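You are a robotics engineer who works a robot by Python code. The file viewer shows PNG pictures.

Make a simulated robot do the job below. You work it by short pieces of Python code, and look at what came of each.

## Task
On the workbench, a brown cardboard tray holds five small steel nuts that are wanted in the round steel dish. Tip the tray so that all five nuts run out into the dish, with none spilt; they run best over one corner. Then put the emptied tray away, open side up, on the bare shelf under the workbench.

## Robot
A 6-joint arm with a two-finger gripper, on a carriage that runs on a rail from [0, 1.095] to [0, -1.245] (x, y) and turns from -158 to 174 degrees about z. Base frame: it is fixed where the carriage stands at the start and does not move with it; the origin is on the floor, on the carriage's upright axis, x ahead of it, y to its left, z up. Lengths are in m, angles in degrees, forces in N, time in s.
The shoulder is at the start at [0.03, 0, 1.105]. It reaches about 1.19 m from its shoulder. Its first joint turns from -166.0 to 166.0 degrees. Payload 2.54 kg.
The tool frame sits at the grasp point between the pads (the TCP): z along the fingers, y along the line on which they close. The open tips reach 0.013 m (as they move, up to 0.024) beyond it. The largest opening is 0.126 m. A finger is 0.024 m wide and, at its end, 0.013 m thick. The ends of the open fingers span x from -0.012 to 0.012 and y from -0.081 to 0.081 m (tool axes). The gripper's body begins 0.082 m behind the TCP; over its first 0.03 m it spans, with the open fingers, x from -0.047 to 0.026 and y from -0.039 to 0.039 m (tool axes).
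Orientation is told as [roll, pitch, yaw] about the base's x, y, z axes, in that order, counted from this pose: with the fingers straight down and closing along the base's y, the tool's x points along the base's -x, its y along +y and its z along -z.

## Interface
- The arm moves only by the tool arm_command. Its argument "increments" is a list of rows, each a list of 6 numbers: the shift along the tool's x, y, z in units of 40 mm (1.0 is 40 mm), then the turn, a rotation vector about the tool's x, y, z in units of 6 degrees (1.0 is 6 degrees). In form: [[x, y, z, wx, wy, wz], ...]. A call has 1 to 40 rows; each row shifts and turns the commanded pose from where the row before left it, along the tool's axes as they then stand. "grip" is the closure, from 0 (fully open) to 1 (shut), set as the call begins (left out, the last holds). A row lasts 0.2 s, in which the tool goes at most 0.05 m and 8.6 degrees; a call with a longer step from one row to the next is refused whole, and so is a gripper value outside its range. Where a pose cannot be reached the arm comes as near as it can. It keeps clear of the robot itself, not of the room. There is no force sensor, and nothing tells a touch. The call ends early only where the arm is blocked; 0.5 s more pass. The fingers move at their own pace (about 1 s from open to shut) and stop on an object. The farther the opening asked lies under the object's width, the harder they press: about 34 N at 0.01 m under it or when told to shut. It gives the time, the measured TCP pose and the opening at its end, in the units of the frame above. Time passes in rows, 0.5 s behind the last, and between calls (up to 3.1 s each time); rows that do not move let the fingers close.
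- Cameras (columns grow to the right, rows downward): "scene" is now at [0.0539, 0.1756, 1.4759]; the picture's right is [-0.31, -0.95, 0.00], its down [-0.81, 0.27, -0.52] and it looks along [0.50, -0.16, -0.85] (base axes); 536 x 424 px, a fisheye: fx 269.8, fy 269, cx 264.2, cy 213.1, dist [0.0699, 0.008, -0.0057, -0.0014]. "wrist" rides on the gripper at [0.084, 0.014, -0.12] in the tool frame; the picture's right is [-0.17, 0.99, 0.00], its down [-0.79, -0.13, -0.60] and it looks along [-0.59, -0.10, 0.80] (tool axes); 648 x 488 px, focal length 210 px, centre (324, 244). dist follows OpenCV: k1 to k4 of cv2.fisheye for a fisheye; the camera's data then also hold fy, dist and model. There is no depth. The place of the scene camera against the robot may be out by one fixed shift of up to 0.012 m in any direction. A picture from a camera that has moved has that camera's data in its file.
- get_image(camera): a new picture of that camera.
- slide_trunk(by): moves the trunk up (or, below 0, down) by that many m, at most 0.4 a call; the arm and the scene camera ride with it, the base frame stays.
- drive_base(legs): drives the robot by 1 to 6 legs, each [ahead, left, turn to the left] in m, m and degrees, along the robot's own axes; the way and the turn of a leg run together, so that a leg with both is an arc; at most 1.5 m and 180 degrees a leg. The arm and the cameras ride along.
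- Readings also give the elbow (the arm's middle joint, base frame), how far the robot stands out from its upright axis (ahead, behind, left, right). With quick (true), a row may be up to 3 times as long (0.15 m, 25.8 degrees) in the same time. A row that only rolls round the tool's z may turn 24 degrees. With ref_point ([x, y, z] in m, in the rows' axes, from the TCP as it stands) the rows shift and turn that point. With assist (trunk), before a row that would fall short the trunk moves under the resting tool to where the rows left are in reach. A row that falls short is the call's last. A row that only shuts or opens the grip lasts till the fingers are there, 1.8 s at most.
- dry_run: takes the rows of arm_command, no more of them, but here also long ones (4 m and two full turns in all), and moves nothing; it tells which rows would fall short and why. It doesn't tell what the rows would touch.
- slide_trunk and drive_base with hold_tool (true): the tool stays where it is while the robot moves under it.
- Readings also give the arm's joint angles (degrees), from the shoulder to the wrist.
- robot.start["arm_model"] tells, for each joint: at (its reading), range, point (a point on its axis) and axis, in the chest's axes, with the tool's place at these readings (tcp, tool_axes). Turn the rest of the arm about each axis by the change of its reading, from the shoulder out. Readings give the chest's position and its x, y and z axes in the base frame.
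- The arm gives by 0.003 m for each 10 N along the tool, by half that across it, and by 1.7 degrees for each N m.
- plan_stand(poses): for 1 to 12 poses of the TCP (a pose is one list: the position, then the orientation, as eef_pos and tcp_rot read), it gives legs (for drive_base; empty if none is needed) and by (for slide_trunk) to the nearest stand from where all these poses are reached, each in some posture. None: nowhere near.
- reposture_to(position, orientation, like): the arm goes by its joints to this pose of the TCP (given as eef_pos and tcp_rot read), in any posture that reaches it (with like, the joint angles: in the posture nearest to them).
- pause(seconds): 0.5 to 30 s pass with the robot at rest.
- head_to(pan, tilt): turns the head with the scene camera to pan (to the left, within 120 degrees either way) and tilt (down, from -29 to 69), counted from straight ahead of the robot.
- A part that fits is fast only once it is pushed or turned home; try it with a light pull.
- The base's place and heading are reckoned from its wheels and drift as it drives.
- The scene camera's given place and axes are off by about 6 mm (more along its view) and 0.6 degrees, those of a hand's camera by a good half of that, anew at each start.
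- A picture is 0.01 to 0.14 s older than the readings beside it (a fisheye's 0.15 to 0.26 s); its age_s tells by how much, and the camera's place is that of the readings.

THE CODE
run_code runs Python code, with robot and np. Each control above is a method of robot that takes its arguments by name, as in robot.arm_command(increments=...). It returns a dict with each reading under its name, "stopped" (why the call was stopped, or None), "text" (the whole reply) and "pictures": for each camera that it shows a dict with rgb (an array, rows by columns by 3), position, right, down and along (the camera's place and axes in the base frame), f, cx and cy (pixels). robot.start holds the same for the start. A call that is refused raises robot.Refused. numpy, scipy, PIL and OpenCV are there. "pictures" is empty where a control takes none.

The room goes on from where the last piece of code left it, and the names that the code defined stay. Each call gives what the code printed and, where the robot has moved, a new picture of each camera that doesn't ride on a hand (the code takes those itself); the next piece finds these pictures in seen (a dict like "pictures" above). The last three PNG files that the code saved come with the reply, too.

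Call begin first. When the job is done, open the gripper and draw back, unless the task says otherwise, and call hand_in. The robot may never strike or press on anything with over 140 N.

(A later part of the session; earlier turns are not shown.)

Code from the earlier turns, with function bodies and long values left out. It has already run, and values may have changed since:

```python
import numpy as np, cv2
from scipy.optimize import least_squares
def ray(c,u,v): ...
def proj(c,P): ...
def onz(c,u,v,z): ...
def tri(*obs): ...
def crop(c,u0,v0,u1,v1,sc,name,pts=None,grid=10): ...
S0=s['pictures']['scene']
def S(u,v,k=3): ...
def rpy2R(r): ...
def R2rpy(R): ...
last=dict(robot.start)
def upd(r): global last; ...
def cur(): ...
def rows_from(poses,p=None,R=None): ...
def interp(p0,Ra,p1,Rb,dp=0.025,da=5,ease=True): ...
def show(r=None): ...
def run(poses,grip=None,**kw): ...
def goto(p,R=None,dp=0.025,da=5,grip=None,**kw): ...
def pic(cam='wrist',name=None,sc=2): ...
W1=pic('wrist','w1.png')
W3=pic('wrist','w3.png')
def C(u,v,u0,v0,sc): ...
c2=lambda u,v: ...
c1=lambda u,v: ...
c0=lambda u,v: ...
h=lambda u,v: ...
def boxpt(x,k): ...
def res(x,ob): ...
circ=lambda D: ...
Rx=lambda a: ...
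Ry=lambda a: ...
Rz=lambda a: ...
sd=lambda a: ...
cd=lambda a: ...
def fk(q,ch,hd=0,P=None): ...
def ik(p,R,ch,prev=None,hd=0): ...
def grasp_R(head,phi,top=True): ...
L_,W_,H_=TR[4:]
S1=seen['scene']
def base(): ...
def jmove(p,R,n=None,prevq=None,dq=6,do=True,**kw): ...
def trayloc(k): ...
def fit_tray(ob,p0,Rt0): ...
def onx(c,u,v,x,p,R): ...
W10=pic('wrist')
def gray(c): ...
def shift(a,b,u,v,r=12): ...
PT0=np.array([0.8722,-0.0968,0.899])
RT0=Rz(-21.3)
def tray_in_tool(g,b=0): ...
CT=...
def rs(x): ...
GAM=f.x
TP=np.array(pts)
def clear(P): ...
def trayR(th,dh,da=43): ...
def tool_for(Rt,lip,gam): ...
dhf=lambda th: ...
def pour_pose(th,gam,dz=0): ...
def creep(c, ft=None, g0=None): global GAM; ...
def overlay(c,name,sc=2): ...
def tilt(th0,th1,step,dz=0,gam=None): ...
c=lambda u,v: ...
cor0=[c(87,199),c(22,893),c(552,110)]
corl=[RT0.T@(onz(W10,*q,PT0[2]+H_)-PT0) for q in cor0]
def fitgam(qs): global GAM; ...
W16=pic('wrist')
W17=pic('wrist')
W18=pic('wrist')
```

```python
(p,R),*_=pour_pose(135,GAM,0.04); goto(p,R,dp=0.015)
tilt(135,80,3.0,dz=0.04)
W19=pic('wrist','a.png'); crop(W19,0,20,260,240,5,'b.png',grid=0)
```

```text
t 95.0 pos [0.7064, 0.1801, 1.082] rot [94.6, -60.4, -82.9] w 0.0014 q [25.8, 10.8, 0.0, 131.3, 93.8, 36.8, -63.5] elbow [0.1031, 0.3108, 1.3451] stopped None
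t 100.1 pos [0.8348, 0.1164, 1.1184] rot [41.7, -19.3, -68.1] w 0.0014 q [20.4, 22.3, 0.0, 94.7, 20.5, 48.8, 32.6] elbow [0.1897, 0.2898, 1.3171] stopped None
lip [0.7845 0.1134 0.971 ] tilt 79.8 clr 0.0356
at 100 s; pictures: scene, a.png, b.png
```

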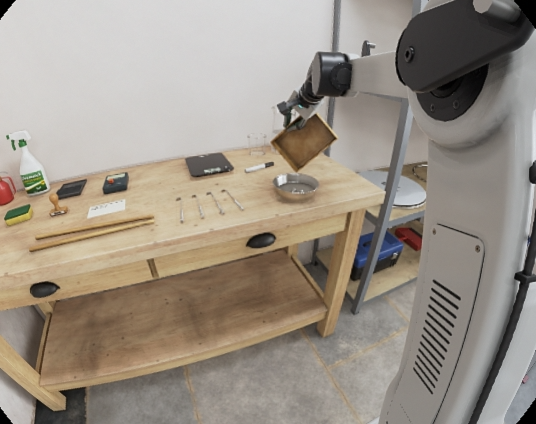

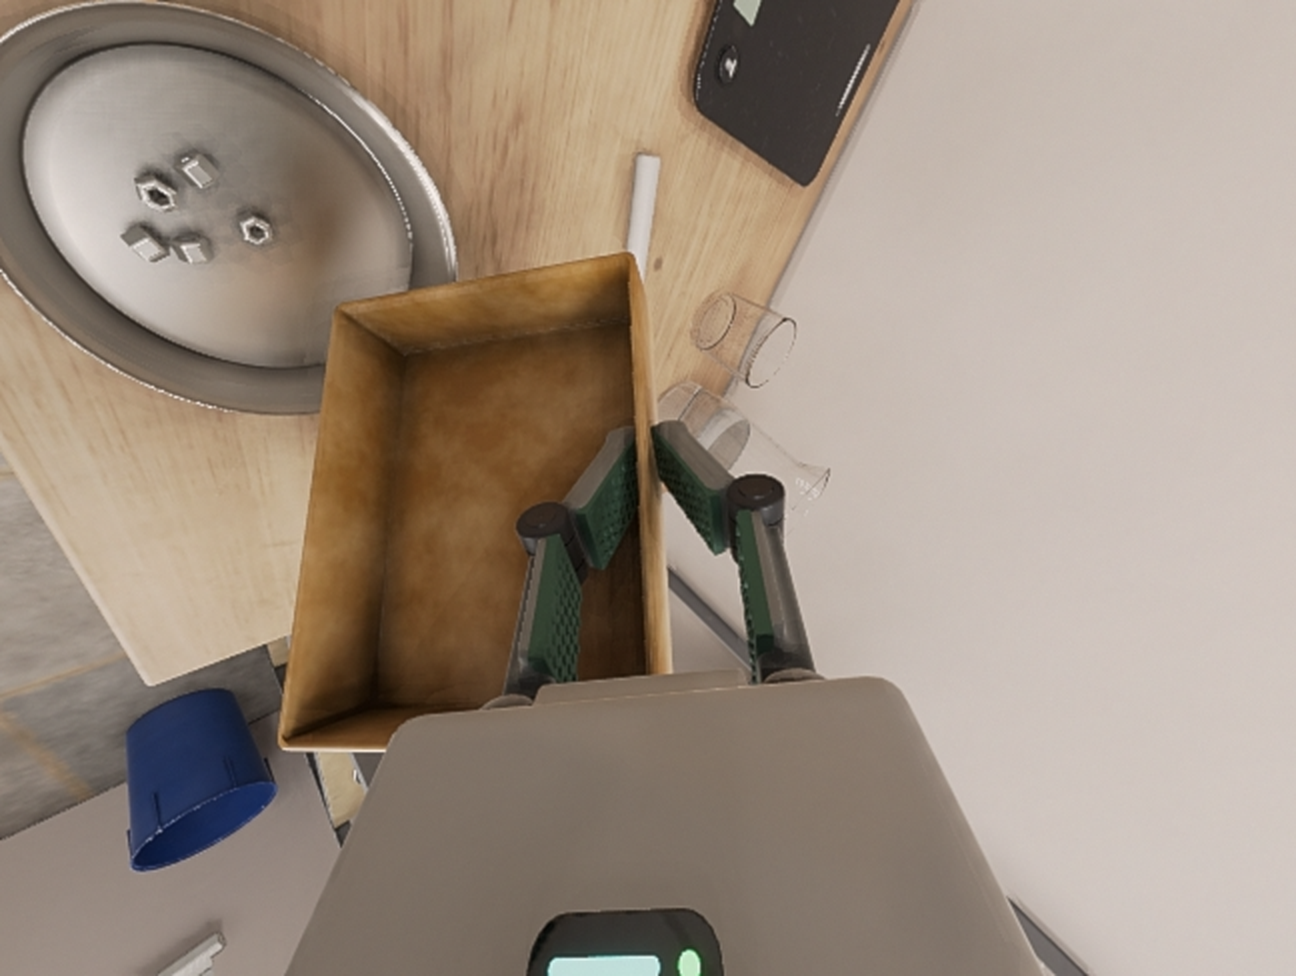

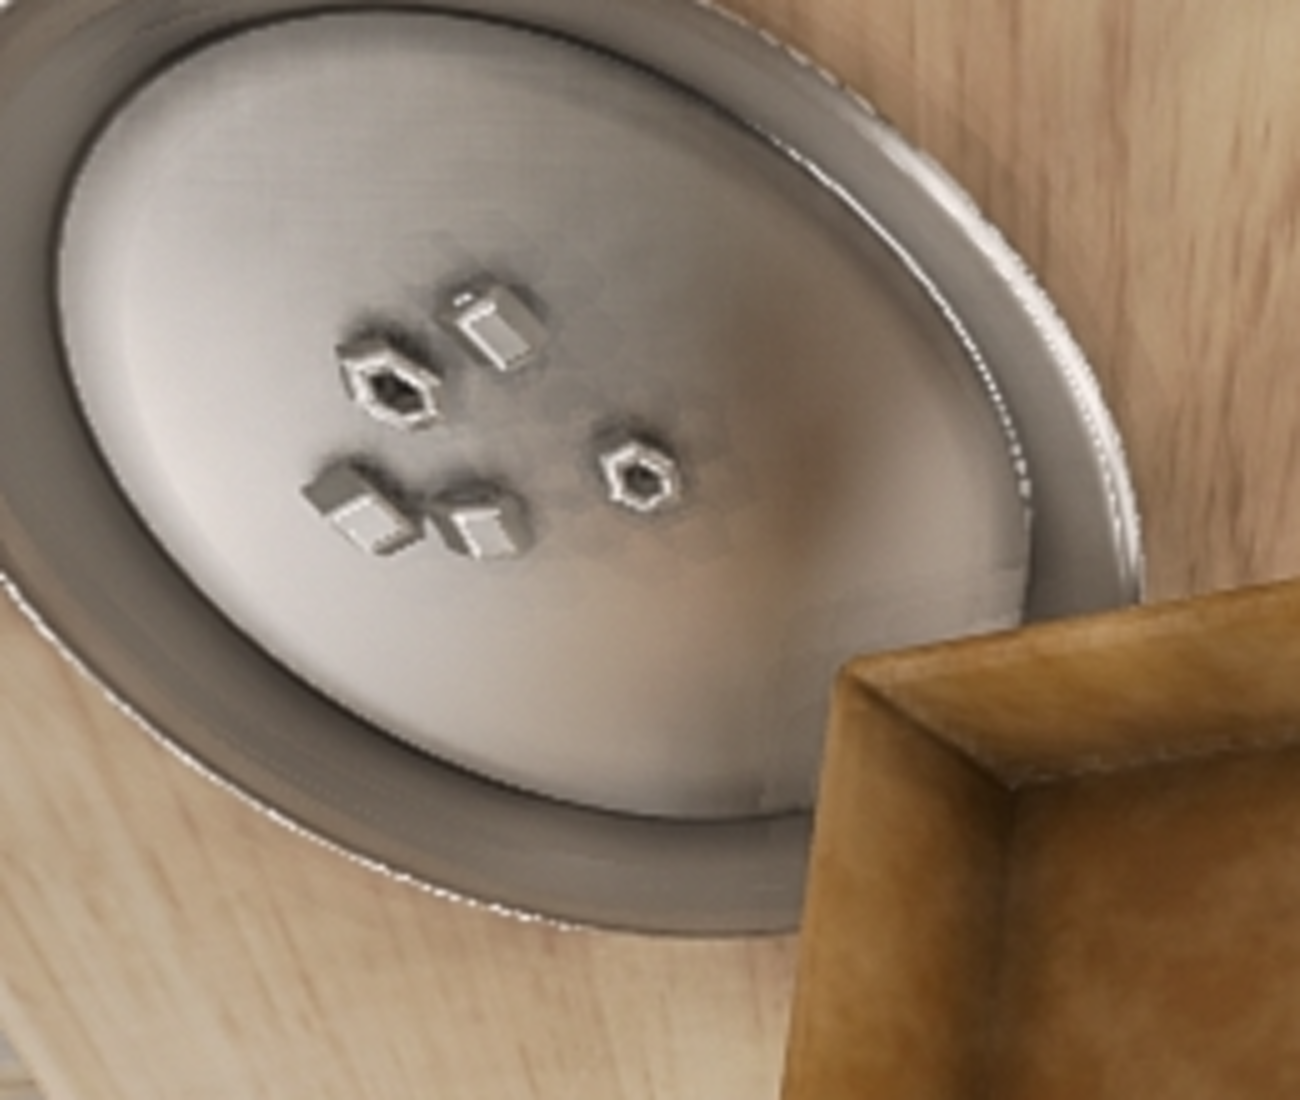

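```python
S2=seen['scene']
for c_,n in ((S0,'a.png'),(S1,'b.png'),(S2,'c.png')): print(c_['position'])
crop(S0,0,130,320,320,4,'a.png');crop(S1,30,190,370,390,4,'b.png');crop(S2,10,200,370,420,4,'c.png')
```

```text
[0.0539 0.1756 1.4759]
[0.0688 0.5124 1.5011]
[0.0761 0.5095 1.3191]
at 100 s; pictures: a.png, b.png, c.png
```

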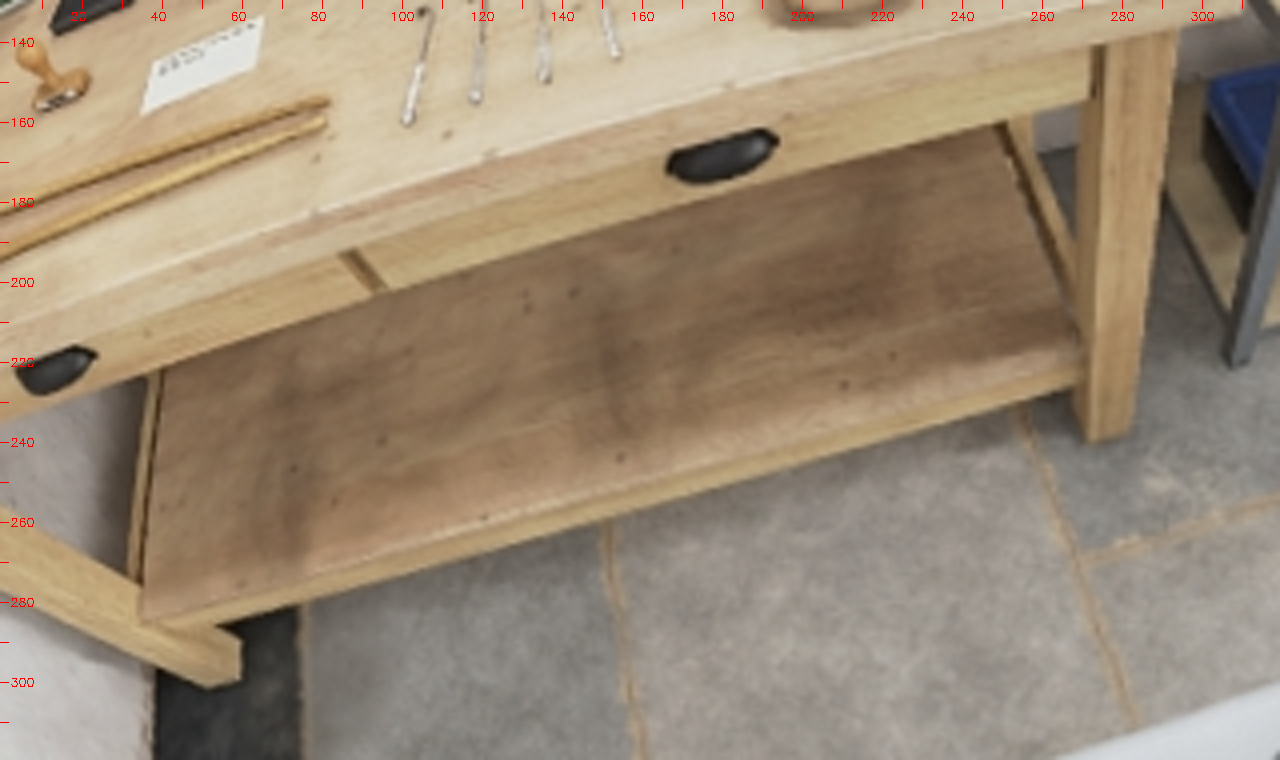

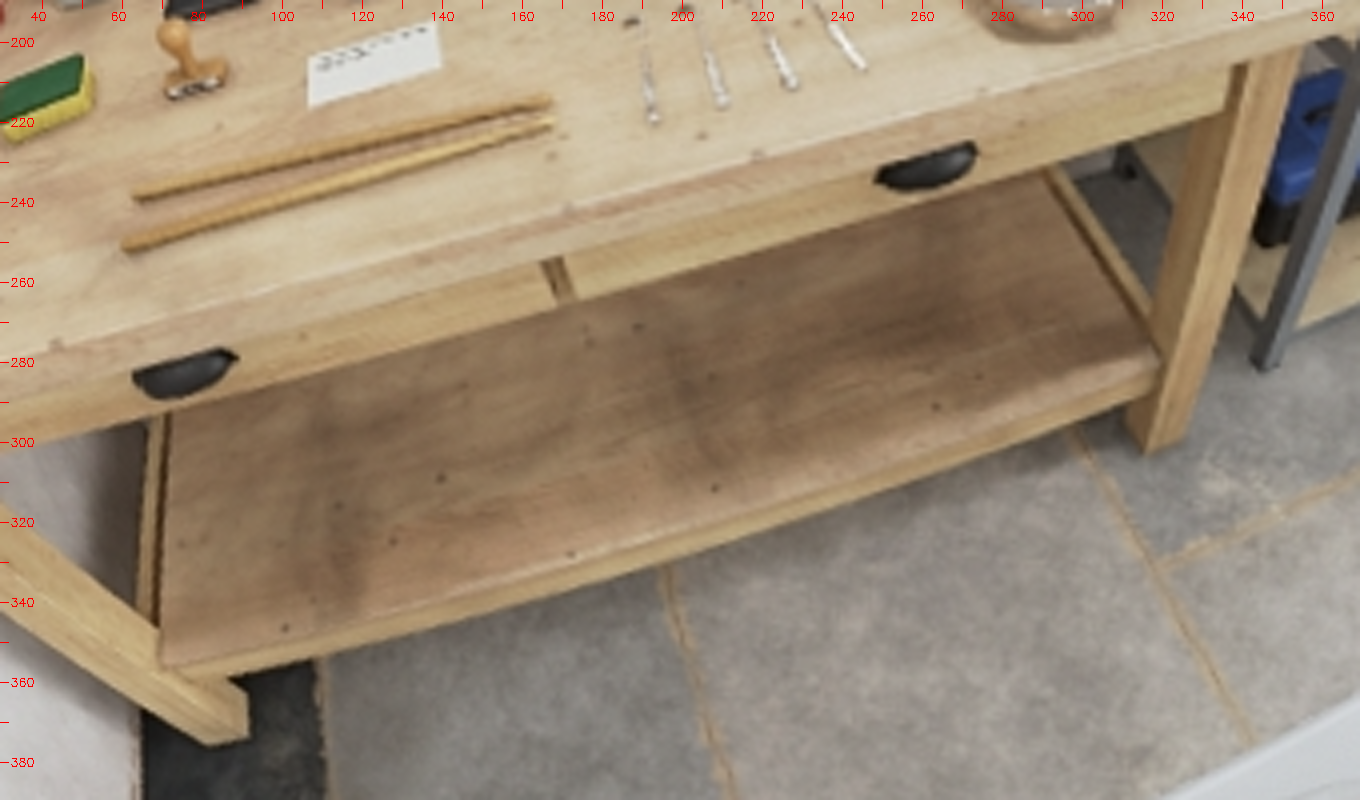

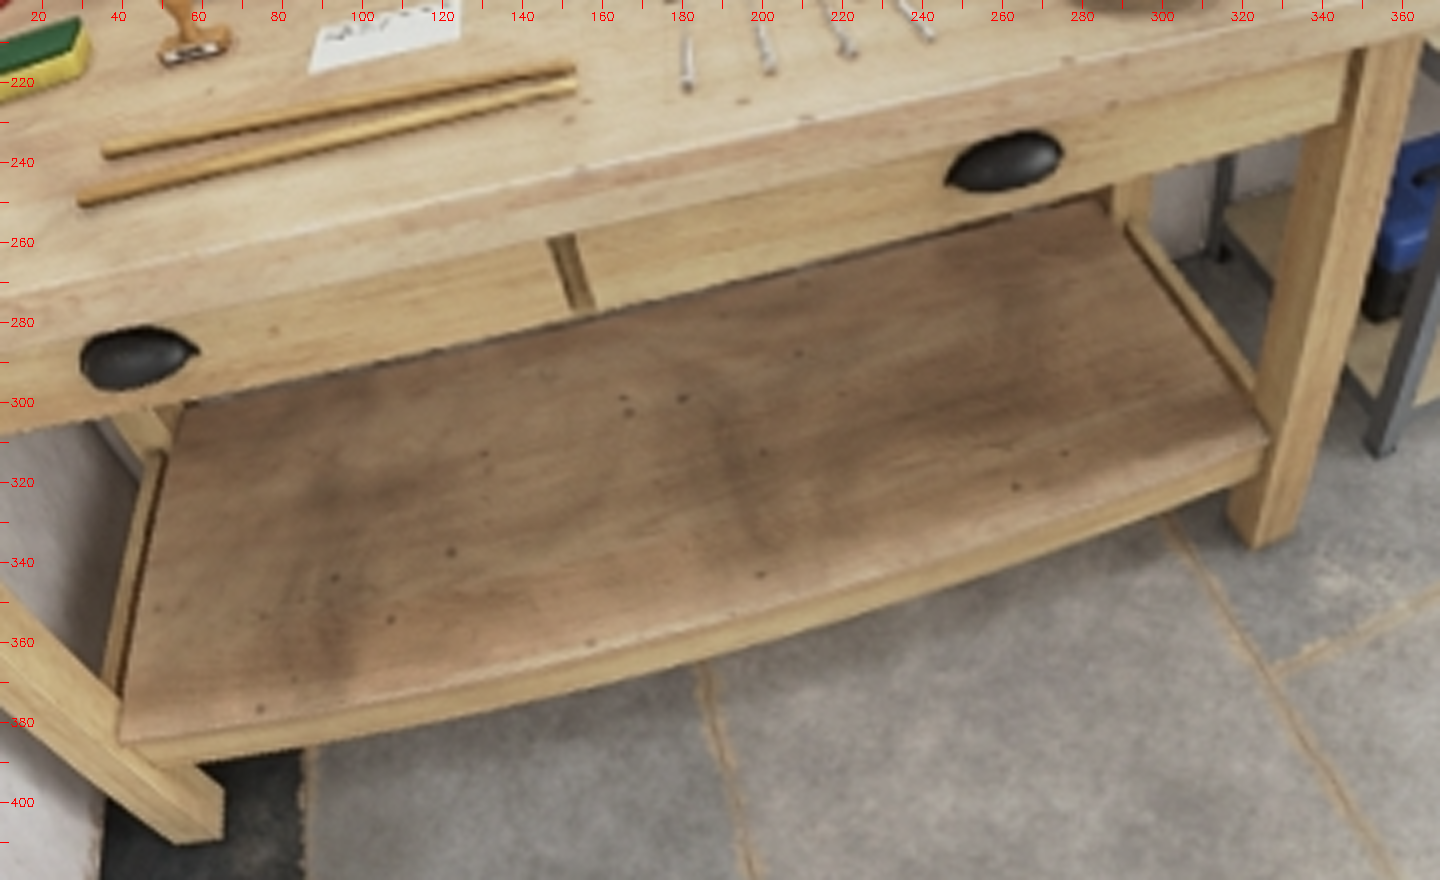

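```python
a=lambda u,v:C(u,v,0,130,4);b=lambda u,v:C(u,v,30,190,4);c=lambda u,v:C(u,v,10,200,4)
for nm,p0,p1,p2 in [('k1',(620,457),(714,488),(760,574)),('k2',(845,385),(936,407),(1016,486)),('k3',(382,441),(441,478),(451,551)),('k4',(574,292),(638,326),(682,398)),('k5',(294,468),(338,506),(335,578)),('k6',(893,355),(979,377),(1065,453)),
 ('FL',(139,618),(161,668),(118,742)),('FR',(1083,352),(1160,357),(1268,438)),('drawer gap bottom',(378,292),(568,302),(584,311)),('drawer R bottom',(1088,99),(1224,110),(1336,123)),('foot',(1089,443),(1149,455),(1256,549)),('bench knot',(490,153),(757,154),(806,119))]:
    print(nm,tri((S0,*a(*p0)),(S1,*b(*p1)),(S2,*c(*p2))))
print('bench knot wrist',tri((W1,*h(1006,157)),(W3,*h(1222,79))))
```

```text
k1 (array([0.768 , 0.5404, 0.247 ]), [0.0037, 0.0008, 0.004])
k2 (array([0.7834, 0.2288, 0.2439]), [0.0033, 0.0005, 0.003])
k3 (array([0.8981, 0.8916, 0.2476]), [0.0026, 0.0005, 0.0024])
k4 (array([1.0599, 0.5822, 0.2429]), [0.0033, 0.0024, 0.0045])
k5 (array([0.8998, 1.0433, 0.2416]), [0.0034, 0.0006, 0.0038])
k6 (array([0.8047, 0.157 , 0.2474]), [0.0045, 0.0009, 0.0036])
FL (array([0.7162, 1.3002, 0.2592]), [0.007, 0.0017, 0.0053])
FR (array([ 0.7313, -0.0853,  0.246 ]), [0.0046, 0.0052, 0.0085])
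drawer gap bottom (array([0.7179, 0.6108, 0.7404]), [0.0041, 0.0011, 0.0036])
drawer R bottom (array([ 0.7235, -0.0773,  0.7323]), [0.0045, 0.002, 0.0045])
foot (array([ 0.6992, -0.0876,  0.0273]), [0.0055, 0.0014, 0.0048])
bench knot (array([0.6731, 0.4238, 0.9038]), [0.004, 0.0011, 0.0033])
bench knot wrist (array([0.703 , 0.1291, 1.1244]), [0.0554, 0.0554])
at 100 s; pictures: none, as the robot has not moved
```

```python
tilt(80,0,4.0,dz=0.04)
def tool_for_tray(pt,Rt,gam=None):
    p,R=tray_in_tool(*(GAM if gam is None else gam)); Rtool=Rt@R.T
    return np.array(pt)-Rtool@p,Rtool
PB=np.array([0.862,-0.085,0.899]); RBn=Rz(-16)
goto(*tool_for_tray(PB+[0,0,0.09],RBn),dp=0.035)
goto(*tool_for_tray(PB+[0,0,0.018],RBn),dp=0.02)
W20=pic('wrist','a.png')
```

```text
Traceback (most recent call last):
  File "code28", line 2, in <module>
    tilt(80,0,4.0,dz=0.04)
    ~~~~^^^^^^^^^^^^^^^^^^
  File "code21", line 7, in tilt
    run(poses)
    ~~~^^^^^^^
  File "code3", line 35, in run
    r=upd(robot.arm_command(**a))
          ~~~~~~~~~~~~~~~~~^^^^^
Refused: row 11 steps farther than a row can; nothing moved
at 100 s; pictures: scene
```

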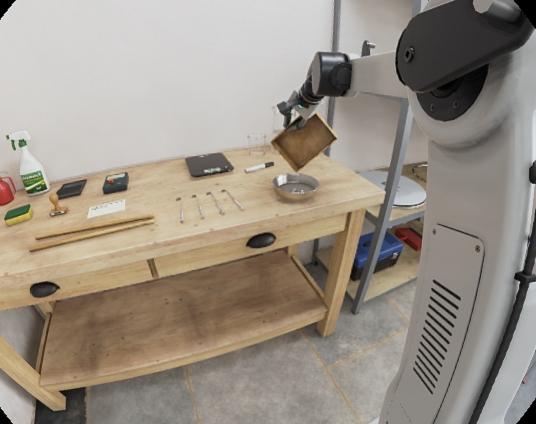

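```python
tilt(80,0,2.8,dz=0.04)
def tool_for_tray(pt,Rt,gam=None):
    p,R=tray_in_tool(*(GAM if gam is None else gam)); Rtool=Rt@R.T
    return np.array(pt)-Rtool@p,Rtool
PB=np.array([0.862,-0.085,0.899]); RBn=Rz(-16)
goto(*tool_for_tray(PB+[0,0,0.09],RBn),dp=0.035)
goto(*tool_for_tray(PB+[0,0,0.018],RBn),dp=0.02)
W20=pic('wrist','a.png')
```

```text
t 106.8 pos [0.6547, 0.0268, 1.0322] rot [-3.4, 49.6, 160.9] w 0.0014 q [31.6, 6.4, 0.0, 113.7, 18.7, 43.1, 158.0] elbow [0.068, 0.3196, 1.3535] stopped None
lip [0.7795 0.1196 1.0415] tilt 0.3 clr 0.0604
t 109.5 pos [0.8373, -0.1459, 1.0185] rot [-3.9, 49.5, 163.2] w 0.0014 q [36.1, 38.4, 0.0, 101.9, 25.8, 46.1, 148.4] elbow [0.2534, 0.1841, 1.2563] stopped None
t 111.4 pos [0.8412, -0.1446, 0.9462] rot [-3.7, 49.5, 163.4] w 0.0014 q [35.9, 41.4, 0.0, 110.1, 25.7, 46.0, 148.6] elbow [0.271, 0.1781, 1.2395] stopped None
at 111 s; pictures: scene, a.png
```

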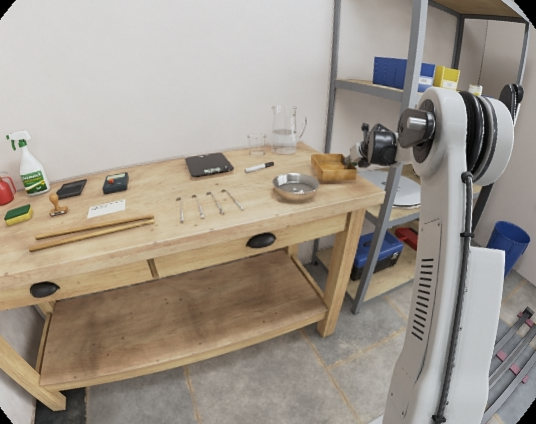

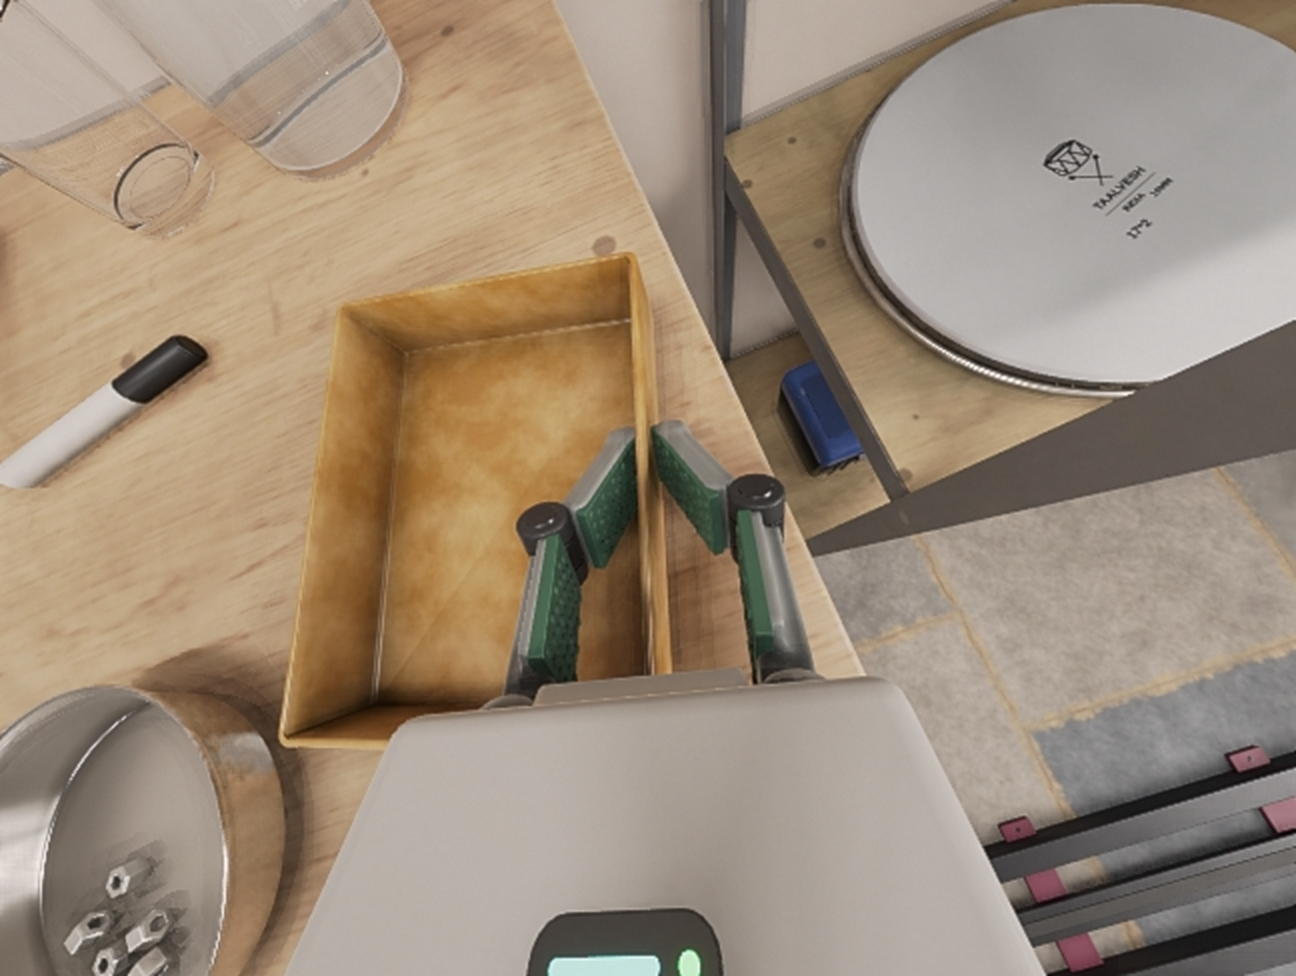

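```python
fitgam([h(338,303),h(280,746),h(635,252)])
goto(*tool_for_tray(PB+[0,0,0.0003],RBn),dp=0.005)
r=upd(robot.arm_command(increments=[[0]*6]*3,grip=0.78)); show()
PHI2=27
RG3=grasp_R(-16,PHI2); PG3=PB+RBn@[-0.010,-W_/2+0.001,0.035]
p,R=cur()
goto(p+[0,0,0.008],R,dp=0.008)
goto(PG3+[0,0,0.004],RG3,dp=0.01,da=3)
W21=pic('wrist')
tp=[PB+RBn@trayloc((a,b,k)) for a in(-1,1) for b in(-1,1) for k in (1,2)]
crop(W21,0,0,648,488,2,'a.png',pts=tp,grid=0)
```

```text
gam [-4.0233  0.2331] [-0.4  1.2 -0.1 -0.6  0.1 -0.3]
t 113.1 pos [0.84, -0.1464, 0.9301] rot [-5.3, 49.6, 163.3] w 0.0014 q [36.4, 42.6, 0.0, 111.8, 27.8, 46.9, 146.8] elbow [0.2735, 0.1685, 1.2319] stopped None
t 114.3 pos [0.84, -0.1465, 0.9301] rot [-5.2, 49.6, 163.3] w 0.0263 q [36.5, 42.6, 0.0, 111.8, 27.8, 46.9, 146.8] elbow [0.2735, 0.1685, 1.2319] stopped None
t 115.7 pos [0.8415, -0.148, 0.9365] rot [-5.2, 49.6, 163.3] w 0.027 q [36.4, 42.3, 0.0, 110.9, 27.8, 46.9, 146.8] elbow [0.27, 0.1726, 1.2363] stopped None
t 118.4 pos [0.8345, -0.1419, 0.9382] rot [0.3, 27.1, 164.2] w 0.027 q [33.4, 47.7, 0.0, 98.1, 8.4, 64.1, 160.7] elbow [0.3074, 0.1681, 1.2073] stopped None
at 118 s; pictures: scene, a.png
```

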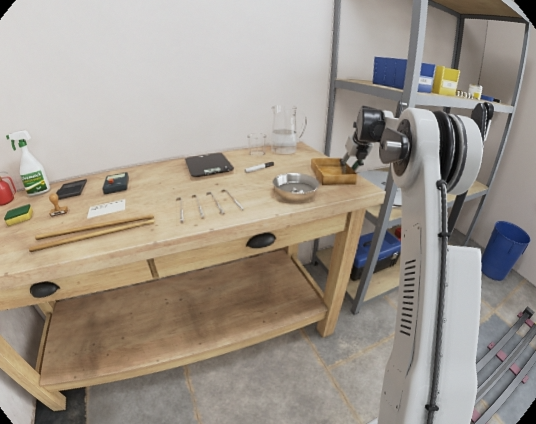

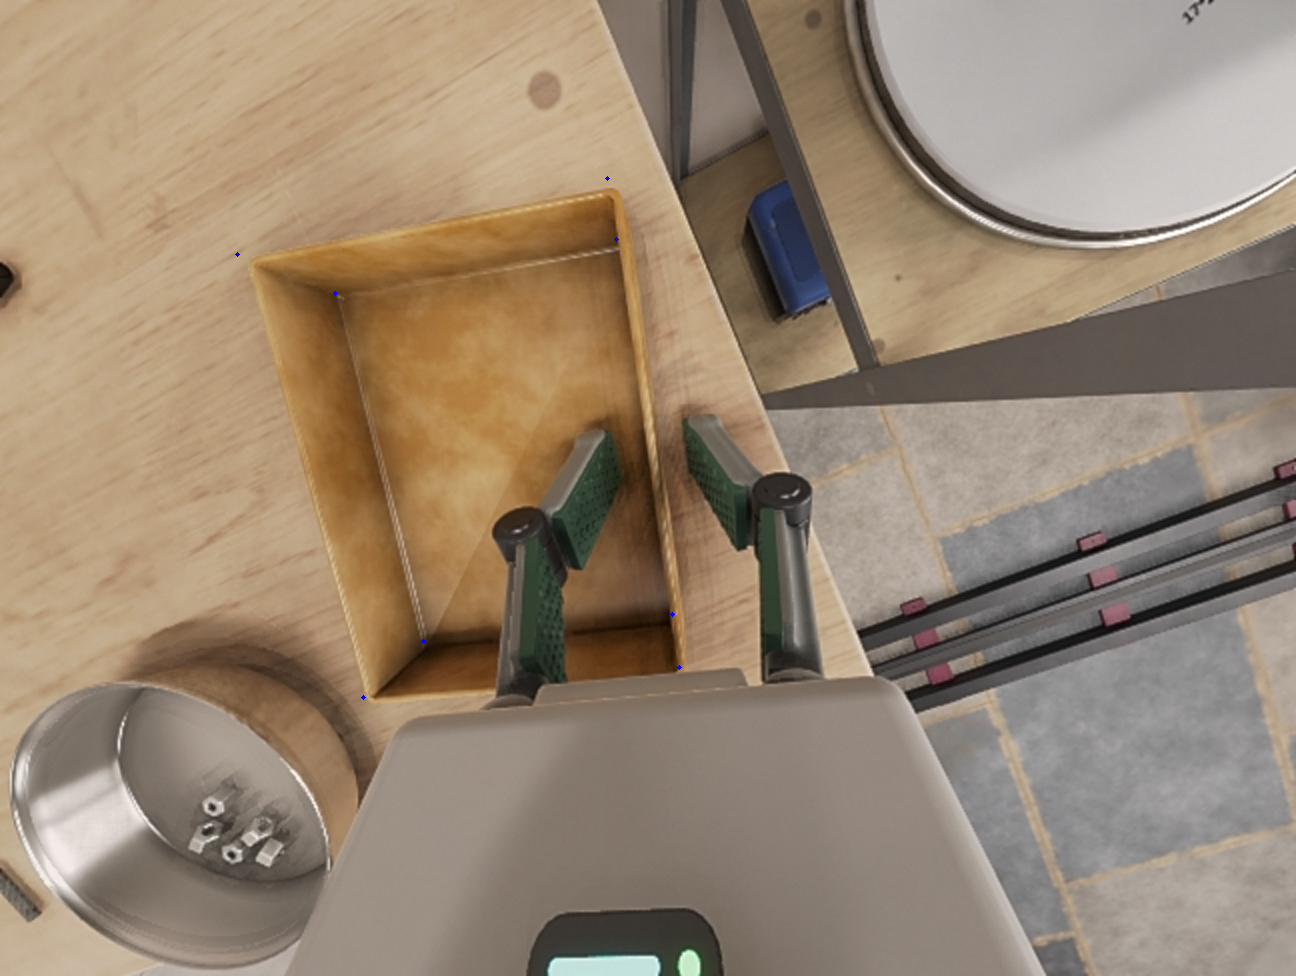

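```python
goto(PG3+RBn@[0,-0.0007,-0.001],RG3,dp=0.004)
r=upd(robot.arm_command(increments=[[0]*6],grip=1.0)); print('close',r['t'],r['width'])
for i in range(7):
    r=upd(robot.pause(seconds=0.5)); print('pause',r['t'],r['width'])
PGR2,RGR2=cur()
W22=pic('wrist')
goto(PGR2+[0,0,0.012],RGR2,dp=0.004)
W23=pic('wrist')
crop(W22,100,70,420,380,3,'a.png');crop(W23,100,70,420,380,3,'b.png')
```

```text
t 119.6 pos [0.8341, -0.1425, 0.9344] rot [-0.2, 27.1, 164.1] w 0.027 q [33.6, 47.9, 0.0, 98.6, 8.9, 64.3, 160.5] elbow [0.3064, 0.1644, 1.2047] stopped None
close 120.4 0.0017
pause 120.9 0.0017
pause 121.4 0.0017
pause 121.9 0.0017
pause 122.5 0.0017
pause 123.0 0.0017
pause 123.5 0.0017
pause 124.0 0.0017
t 125.5 pos [0.8356, -0.1427, 0.9443] rot [-0.1, 27.1, 164.1] w 0.0017 q [33.6, 47.8, 0.0, 97.2, 8.9, 64.3, 160.5] elbow [0.3071, 0.1642, 1.2049] stopped None
at 126 s; pictures: scene, a.png, b.png
```

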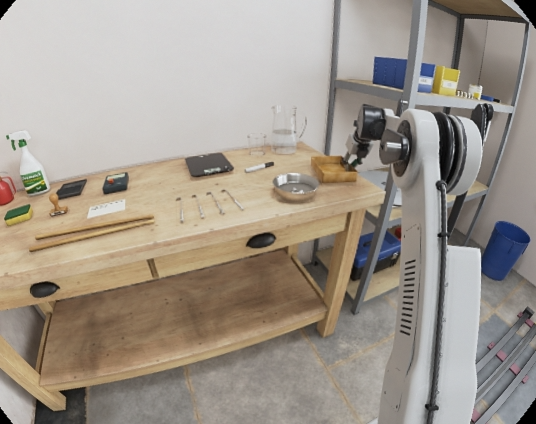

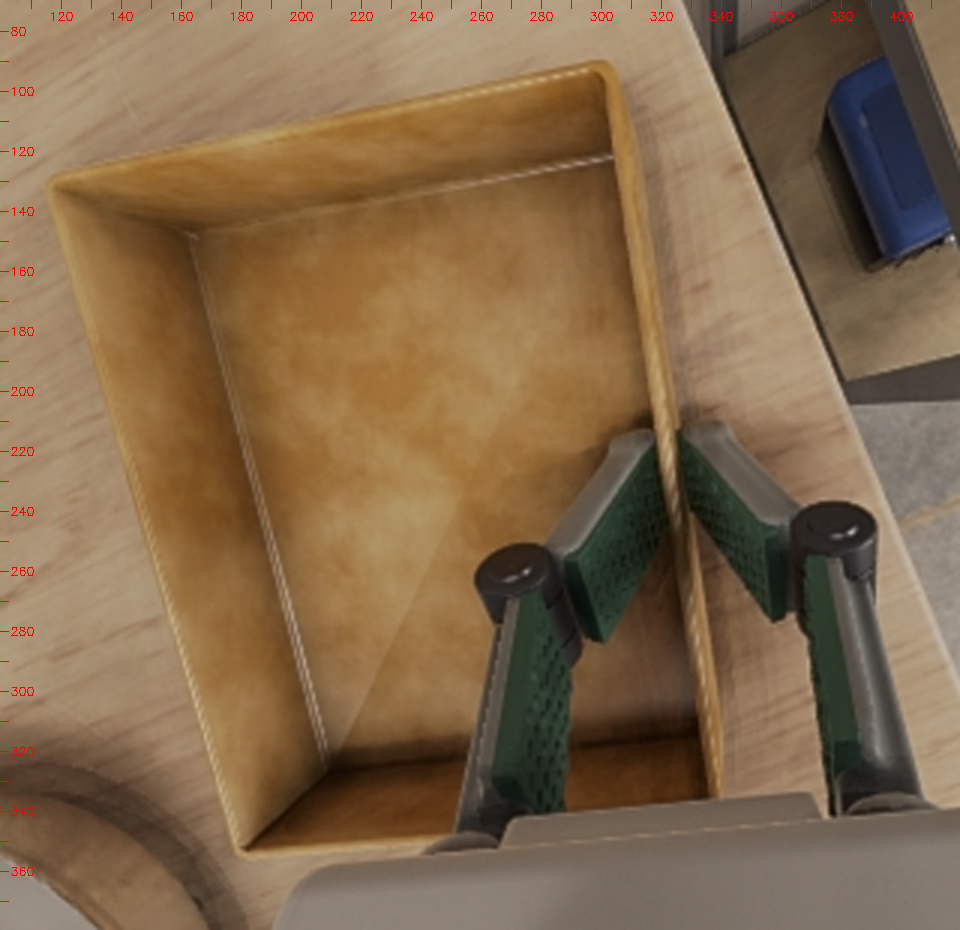

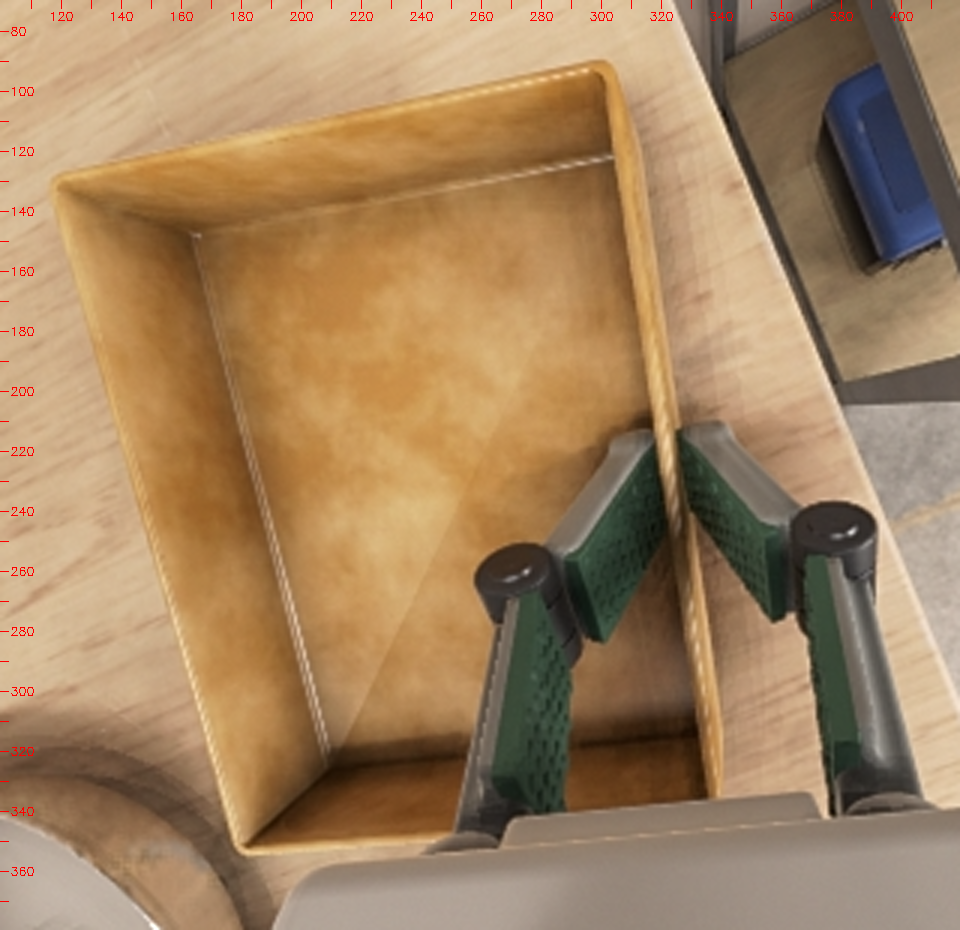

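```python
PT2=PB+RBn@[0,0,0]; RT2=Rz(-16.1)
tin_p=RGR2.T@(PT2-PGR2); tin_R=RGR2.T@RT2; GAM=np.array([0.,0.])
CT=dict(position=RGR2.T@(W22['position']-PGR2),right=RGR2.T@W22['right'],down=RGR2.T@W22['down'],along=RGR2.T@W22['along'],f=W22['f'],cx=324.,cy=244.)
c=lambda u,v:C(u,v,100,70,3)
corl=[RT2.T@(onz(W22,*q,PT2[2]+H_)-PT2) for q in (c(45,181),c(235,858),c(611,58))]; print(np.array(corl))
boxes={'top':([0.67,-0.195,0.845],[1.35,1.5,0.90]),'apron':([0.685,-0.16,0.725],[1.3,1.4,0.85]),'shelf':([0.715,-0.16,0.15],[1.3,1.4,0.24]),'leg':([0.70,-0.165,0],[0.79,-0.08,0.85]),'post':([0.77,-0.41,0],[0.83,-0.355,2])}
def bd(P,b):
    P=np.atleast_2d(P); return np.linalg.norm(np.maximum(np.maximum(np.array(b[0])-P,P-np.array(b[1])),0),axis=1).min()
def check(p,R,ch,q):
    q=ik(p,R,ch,q,base()[1]); _,_,(sh,el,ft,wr)=fk(q,ch,base()[1]); tp_,tR=tray_in_tool(*GAM)
    parts={'elbow':(el,0.10),'fore':(np.linspace(el,ft,12),0.07),'wrist':(np.linspace(ft,wr,4),0.065),'body':(np.linspace(wr,p-R[:,2]*0.1,5),0.055),'cam':(p+R@CT['position'],0.035),'tray':(TP@(R@tR).T+p+R@tp_,0)}
    best=sorted((bd(P,b)-r,n,bn) for n,(P,r) in parts.items() for bn,b in boxes.items())
    return q,[(round(float(x[0]),3),x[1],x[2]) for x in best[:2]]
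ch,hb=base(); chl=np.array([ch[0],ch[1],0.785]); q=np.array(last['joint angles'],float)
WP=[([0.85,-0.085,0.99],-16),([0.50,0.02,0.99],-16),([0.49,0.02,0.75],-16),([0.50,0.02,0.55],-16),([0.56,0.04,0.43],-14),([0.66,0.11,0.35],-8),([0.76,0.17,0.31],-2),([0.85,0.21,0.29],0),([0.85,0.21,0.245],0),([0.85,0.21,0.225],0)]
prev=None
for pt,hh in WP:
    p,R=tool_for_tray(pt,Rz(hh))
    if prev is not None:
        for pp,RR in interp(*prev,p,R,dp=0.06,ease=False):
            q,b=check(pp,RR,chl,q); print(pp,q.round(0),b)
    prev=(p,R)
```

```text
[[ 0.0809  0.0637  0.0401]
 [-0.0867  0.0642  0.0401]
 [ 0.0817 -0.0647  0.0401]]
[ 0.7721 -0.1278  1.0251] [ 35.  39.   0.  75.  10.  65. 159.] [(0.09, 'tray', 'top'), (0.14, 'tray', 'apron')]
[ 0.7221 -0.1128  1.0251] [ 37.  30.   0.  81.  10.  65. 157.] [(0.09, 'tray', 'top'), (0.14, 'tray', 'apron')]
[ 0.6721 -0.0978  1.0251] [ 38.  23.   0.  84.  11.  65. 156.] [(0.09, 'tray', 'top'), (0.14, 'tray', 'apron')]
[ 0.6221 -0.0828  1.0251] [ 40.  16.   0.  87.  12.  65. 154.] [(0.09, 'tray', 'top'), (0.14, 'tray', 'apron')]
[ 0.5721 -0.0678  1.0251] [ 42.  10.   0.  88.  13.  66. 152.] [(0.09, 'tray', 'top'), (0.14, 'tray', 'apron')]
[ 0.5221 -0.0528  1.0251] [ 44.   3.   0.  89.  14.  66. 149.] [(0.093, 'tray', 'top'), (0.145, 'tray', 'apron')]
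[ 0.4721 -0.0378  1.0251] [ 47.  -2.   0.  89.  15.  67. 146.] [(0.115, 'tray', 'top'), (0.165, 'tray', 'apron')]
[ 0.4701 -0.0378  0.9771] [ 47.  -2.   0.  96.  15.  67. 146.] [(0.085, 'tray', 'top'), (0.128, 'tray', 'apron')]
[ 0.4681 -0.0378  0.9291] [ 47.  -1.   0. 103.  15.  67. 146.] [(0.076, 'tray', 'top'), (0.101, 'tray', 'apron')]
[ 0.4661 -0.0378  0.8811] [ 47.   0.   0. 110.  15.  67. 146.] [(0.078, 'tray', 'top'), (0.093, 'tray', 'apron')]
[ 0.4641 -0.0378  0.8331] [ 47.   3.   0. 117.  15.  67. 146.] [(0.08, 'tray', 'top'), (0.095, 'tray', 'apron')]
[ 0.4621 -0.0378  0.7851] [ 48.   6.   0. 125.  15.  67. 145.] [(0.097, 'tray', 'apron'), (0.099, 'tray', 'top')]
[ 0.4646 -0.0378  0.7351] [ 47.  11.   0. 133.  15.  67. 146.] [(0.095, 'tray', 'apron'), (0.132, 'tray', 'top')]
[ 0.4671 -0.0378  0.6851] [ 47.  17.   0. 141.  15.  67. 146.] [(0.098, 'tray', 'apron'), (0.141, 'tray', 'leg')]
[ 0.4696 -0.0378  0.6351] [ 47.  23.   0. 149.  15.  67. 146.] [(0.123, 'tray', 'apron'), (0.139, 'tray', 'leg')]
[ 0.4721 -0.0378  0.5851] [ 47.  30.   0. 156.  15.  67. 146.] [(0.136, 'tray', 'leg'), (0.161, 'tray', 'apron')]
[ 0.4928 -0.0315  0.5451] [ 45.  37.   0. 161.  14.  67. 148.] [(0.118, 'tray', 'leg'), (0.146, 'cam', 'apron')]
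[ 0.5135 -0.0251  0.5051] [ 43.  43.   0. 165.  14.  66. 149.] [(0.1, 'tray', 'leg'), (0.139, 'cam', 'apron')]
[ 0.5341 -0.0188  0.4651] [ 41.  49.   0. 168.  13.  66. 150.] [(0.083, 'tray', 'leg'), (0.121, 'cam', 'leg')]
[0.5696 0.0038 0.4384] [ 37.  54.   0. 169.  12.  66. 152.] [(0.074, 'tray', 'leg'), (0.097, 'cam', 'leg')]
[0.605  0.0263 0.4118] [ 33.  58.   0. 169.  12.  65. 154.] [(0.083, 'cam', 'leg'), (0.089, 'tray', 'leg')]
[0.6404 0.0488 0.3851] [ 30.  62.   0. 168.  11.  65. 156.] [(0.084, 'cam', 'leg'), (0.11, 'tray', 'shelf')]
[0.6759 0.0683 0.3718] [ 27.  64.   0. 166.  10.  65. 157.] [(0.097, 'tray', 'shelf'), (0.097, 'cam', 'leg')]
[0.7114 0.0877 0.3584] [ 24.  67.   0. 164.  10.  65. 158.] [(0.083, 'tray', 'shelf'), (0.111, 'wrist', 'apron')]
[0.7469 0.1071 0.3451] [ 22.  69.   0. 161.  10.  65. 158.] [(0.07, 'tray', 'shelf'), (0.111, 'wrist', 'apron')]
[0.793  0.1269 0.3351] [ 19.  72.   0. 157.   9.  64. 160.] [(0.06, 'tray', 'shelf'), (0.091, 'fore', 'apron')]
[0.8391 0.1467 0.3251] [ 16.  76.   0. 152.   8.  64. 162.] [(0.05, 'tray', 'shelf'), (0.066, 'fore', 'apron')]
[0.8391 0.1467 0.2801] [ 16.  81.   0. 153.   8.  64. 162.] [(0.005, 'tray', 'shelf'), (0.074, 'body', 'shelf')]
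[0.8391 0.1467 0.2601] [ 16.  84.   0. 153.   8.  64. 162.] [(0.0, 'tray', 'shelf'), (0.054, 'body', 'shelf')]
at 126 s; pictures: none, as the robot has not moved
```

```python
def path(wps,dp=0.03):
    poses=[];prev=cur()
    for pt,hh in wps:
        nx=tool_for_tray(pt,Rz(hh)); poses+=interp(*prev,*nx,dp=dp,ease=False); prev=nx
    # soften both ends
    a=interp(*cur(),*poses[0],dp=dp/2,ease=False); b=interp(*poses[-2],*poses[-1],dp=dp/2.5,ease=False)
    poses=a+poses[1:-1]+b
    d=robot.dry_run(increments=rows_from(poses)[:40])['text']
    if 'every row is in reach' not in d: print(d); return
    return run(poses)
path([([0.85,-0.085,0.99],-16),([0.50,0.02,0.99],-16)],dp=0.035)
r=upd(robot.slide_trunk(by=last['trunk travel left (down, up)'][0])); print(r['text'])
path([([0.49,0.02,0.75],-16),([0.50,0.02,0.56],-16)],dp=0.035)
r=upd(robot.head_to(pan=-15,tilt=40))
W24=pic('wrist','a.png')
```

```text
t 129.4 pos [0.4708, -0.0373, 1.0247] rot [-0.1, 26.9, 164.1] w 0.0017 q [46.7, -0.4, 0.0, 106.4, 14.6, 67.1, 146.5] elbow [0.0293, 0.3511, 1.3545] stopped None
t: 131.5
eef_pos: [0.4703, -0.0388, 0.902]
tcp_rot: [-0.1, 26.9, 164.1]
width: 0.0017
joint angles: [46.7, -0.5, 0.0, 106.1, 14.5, 67.1, 146.5]
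elbow: [0.0253, 0.3499, 1.2243]
trunk travel left (down, up): [0.0, 0.49]
robot x, y, heading: [-0.0021, 0.3448, 0.4]
stands out: [0.504, 0.238, 0.977, 1.824]
chest position: [-0.0005, 0.348, 0.7799]
chest axes: [[1.0, 0.0029, 0.0], [-0.0029, 1.0, 0.0], [0.0, 0.0, 1.0]]
head pan, tilt: [-22.1, 32.1]
t 134.6 pos [0.4723, -0.0358, 0.5947] rot [-0.1, 26.9, 164.1] w 0.0017 q [46.5, 28.0, 0.0, 153.7, 14.5, 67.0, 146.7] elbow [0.1739, 0.1957, 1.1776] stopped None
at 136 s; pictures: scene, a.png
```

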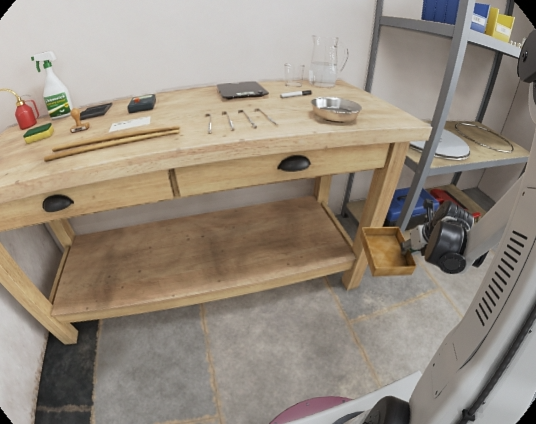

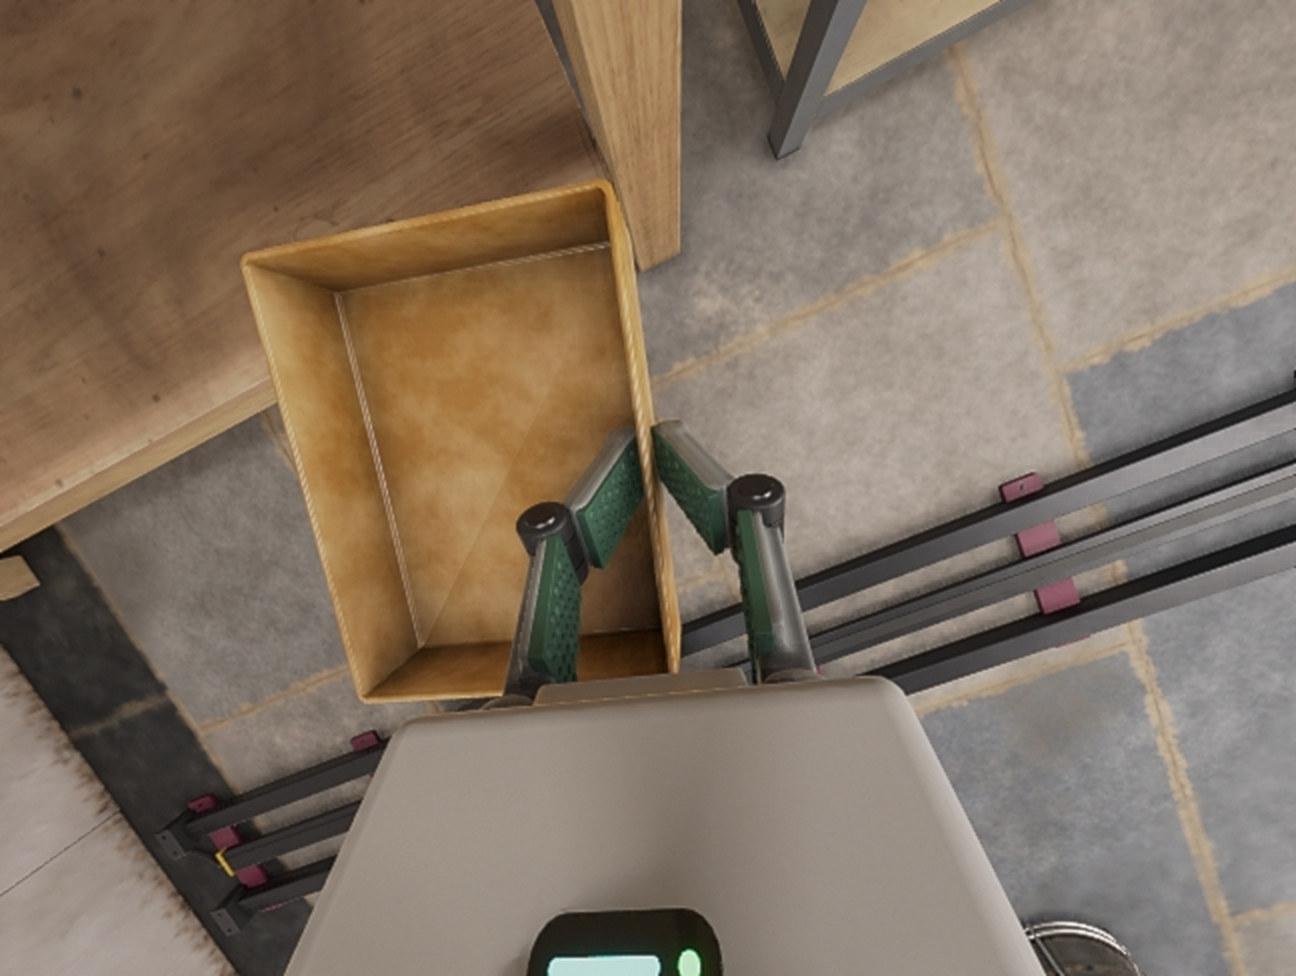

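```python
fitgam([h(241,257),h(361,703),h(611,179)])
S3=seen['scene']
ch,hb=base(); q=np.array(last['joint angles'],float); prev=cur()
WP=[([0.56,0.07,0.47],-12),([0.66,0.15,0.385],-5)]
for pt,hh in WP:
    p,R=tool_for_tray(pt,Rz(hh))
    for pp,RR in interp(*prev,p,R,dp=0.06,ease=False):
        q,b=check(pp,RR,ch,q); print(pp,q.round(0),b)
    prev=(p,R)
WP=[([0.58,0.06,0.47],-12),([0.68,0.14,0.39],-6)]
path(WP,dp=0.025)
W25=pic('wrist','a.png')
```

```text
gam [-1.8221  0.1489] [-0.2  0.6 -1.1 -0.7 -0.9 -0.6]
[ 0.5042 -0.013   0.5499] [ 43.  35.   0. 160.  15.  67. 148.] [(0.113, 'tray', 'leg'), (0.133, 'cam', 'apron')]
[0.5361 0.0098 0.5051] [ 39.  42.   0. 165.  15.  67. 149.] [(0.1, 'tray', 'leg'), (0.118, 'cam', 'apron')]
[0.572  0.0357 0.4768] [ 35.  47.   0. 166.  14.  67. 151.] [(0.106, 'tray', 'leg'), (0.107, 'cam', 'apron')]
[0.6078 0.0615 0.4484] [ 31.  52.   0. 167.  13.  66. 153.] [(0.107, 'cam', 'leg'), (0.111, 'cam', 'apron')]
[0.6436 0.0873 0.4201] [ 27.  56.   0. 167.  13.  66. 155.] [(0.111, 'wrist', 'apron'), (0.117, 'cam', 'leg')]
t 139.3 pos [0.6625, 0.0771, 0.426] rot [-2.1, 27.3, 173.9] w 0.0017 q [27.3, 55.9, 0.0, 163.2, 12.6, 65.6, 155.8] elbow [0.3577, 0.1816, 1.0286] stopped None
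at 139 s; pictures: scene, a.png
```

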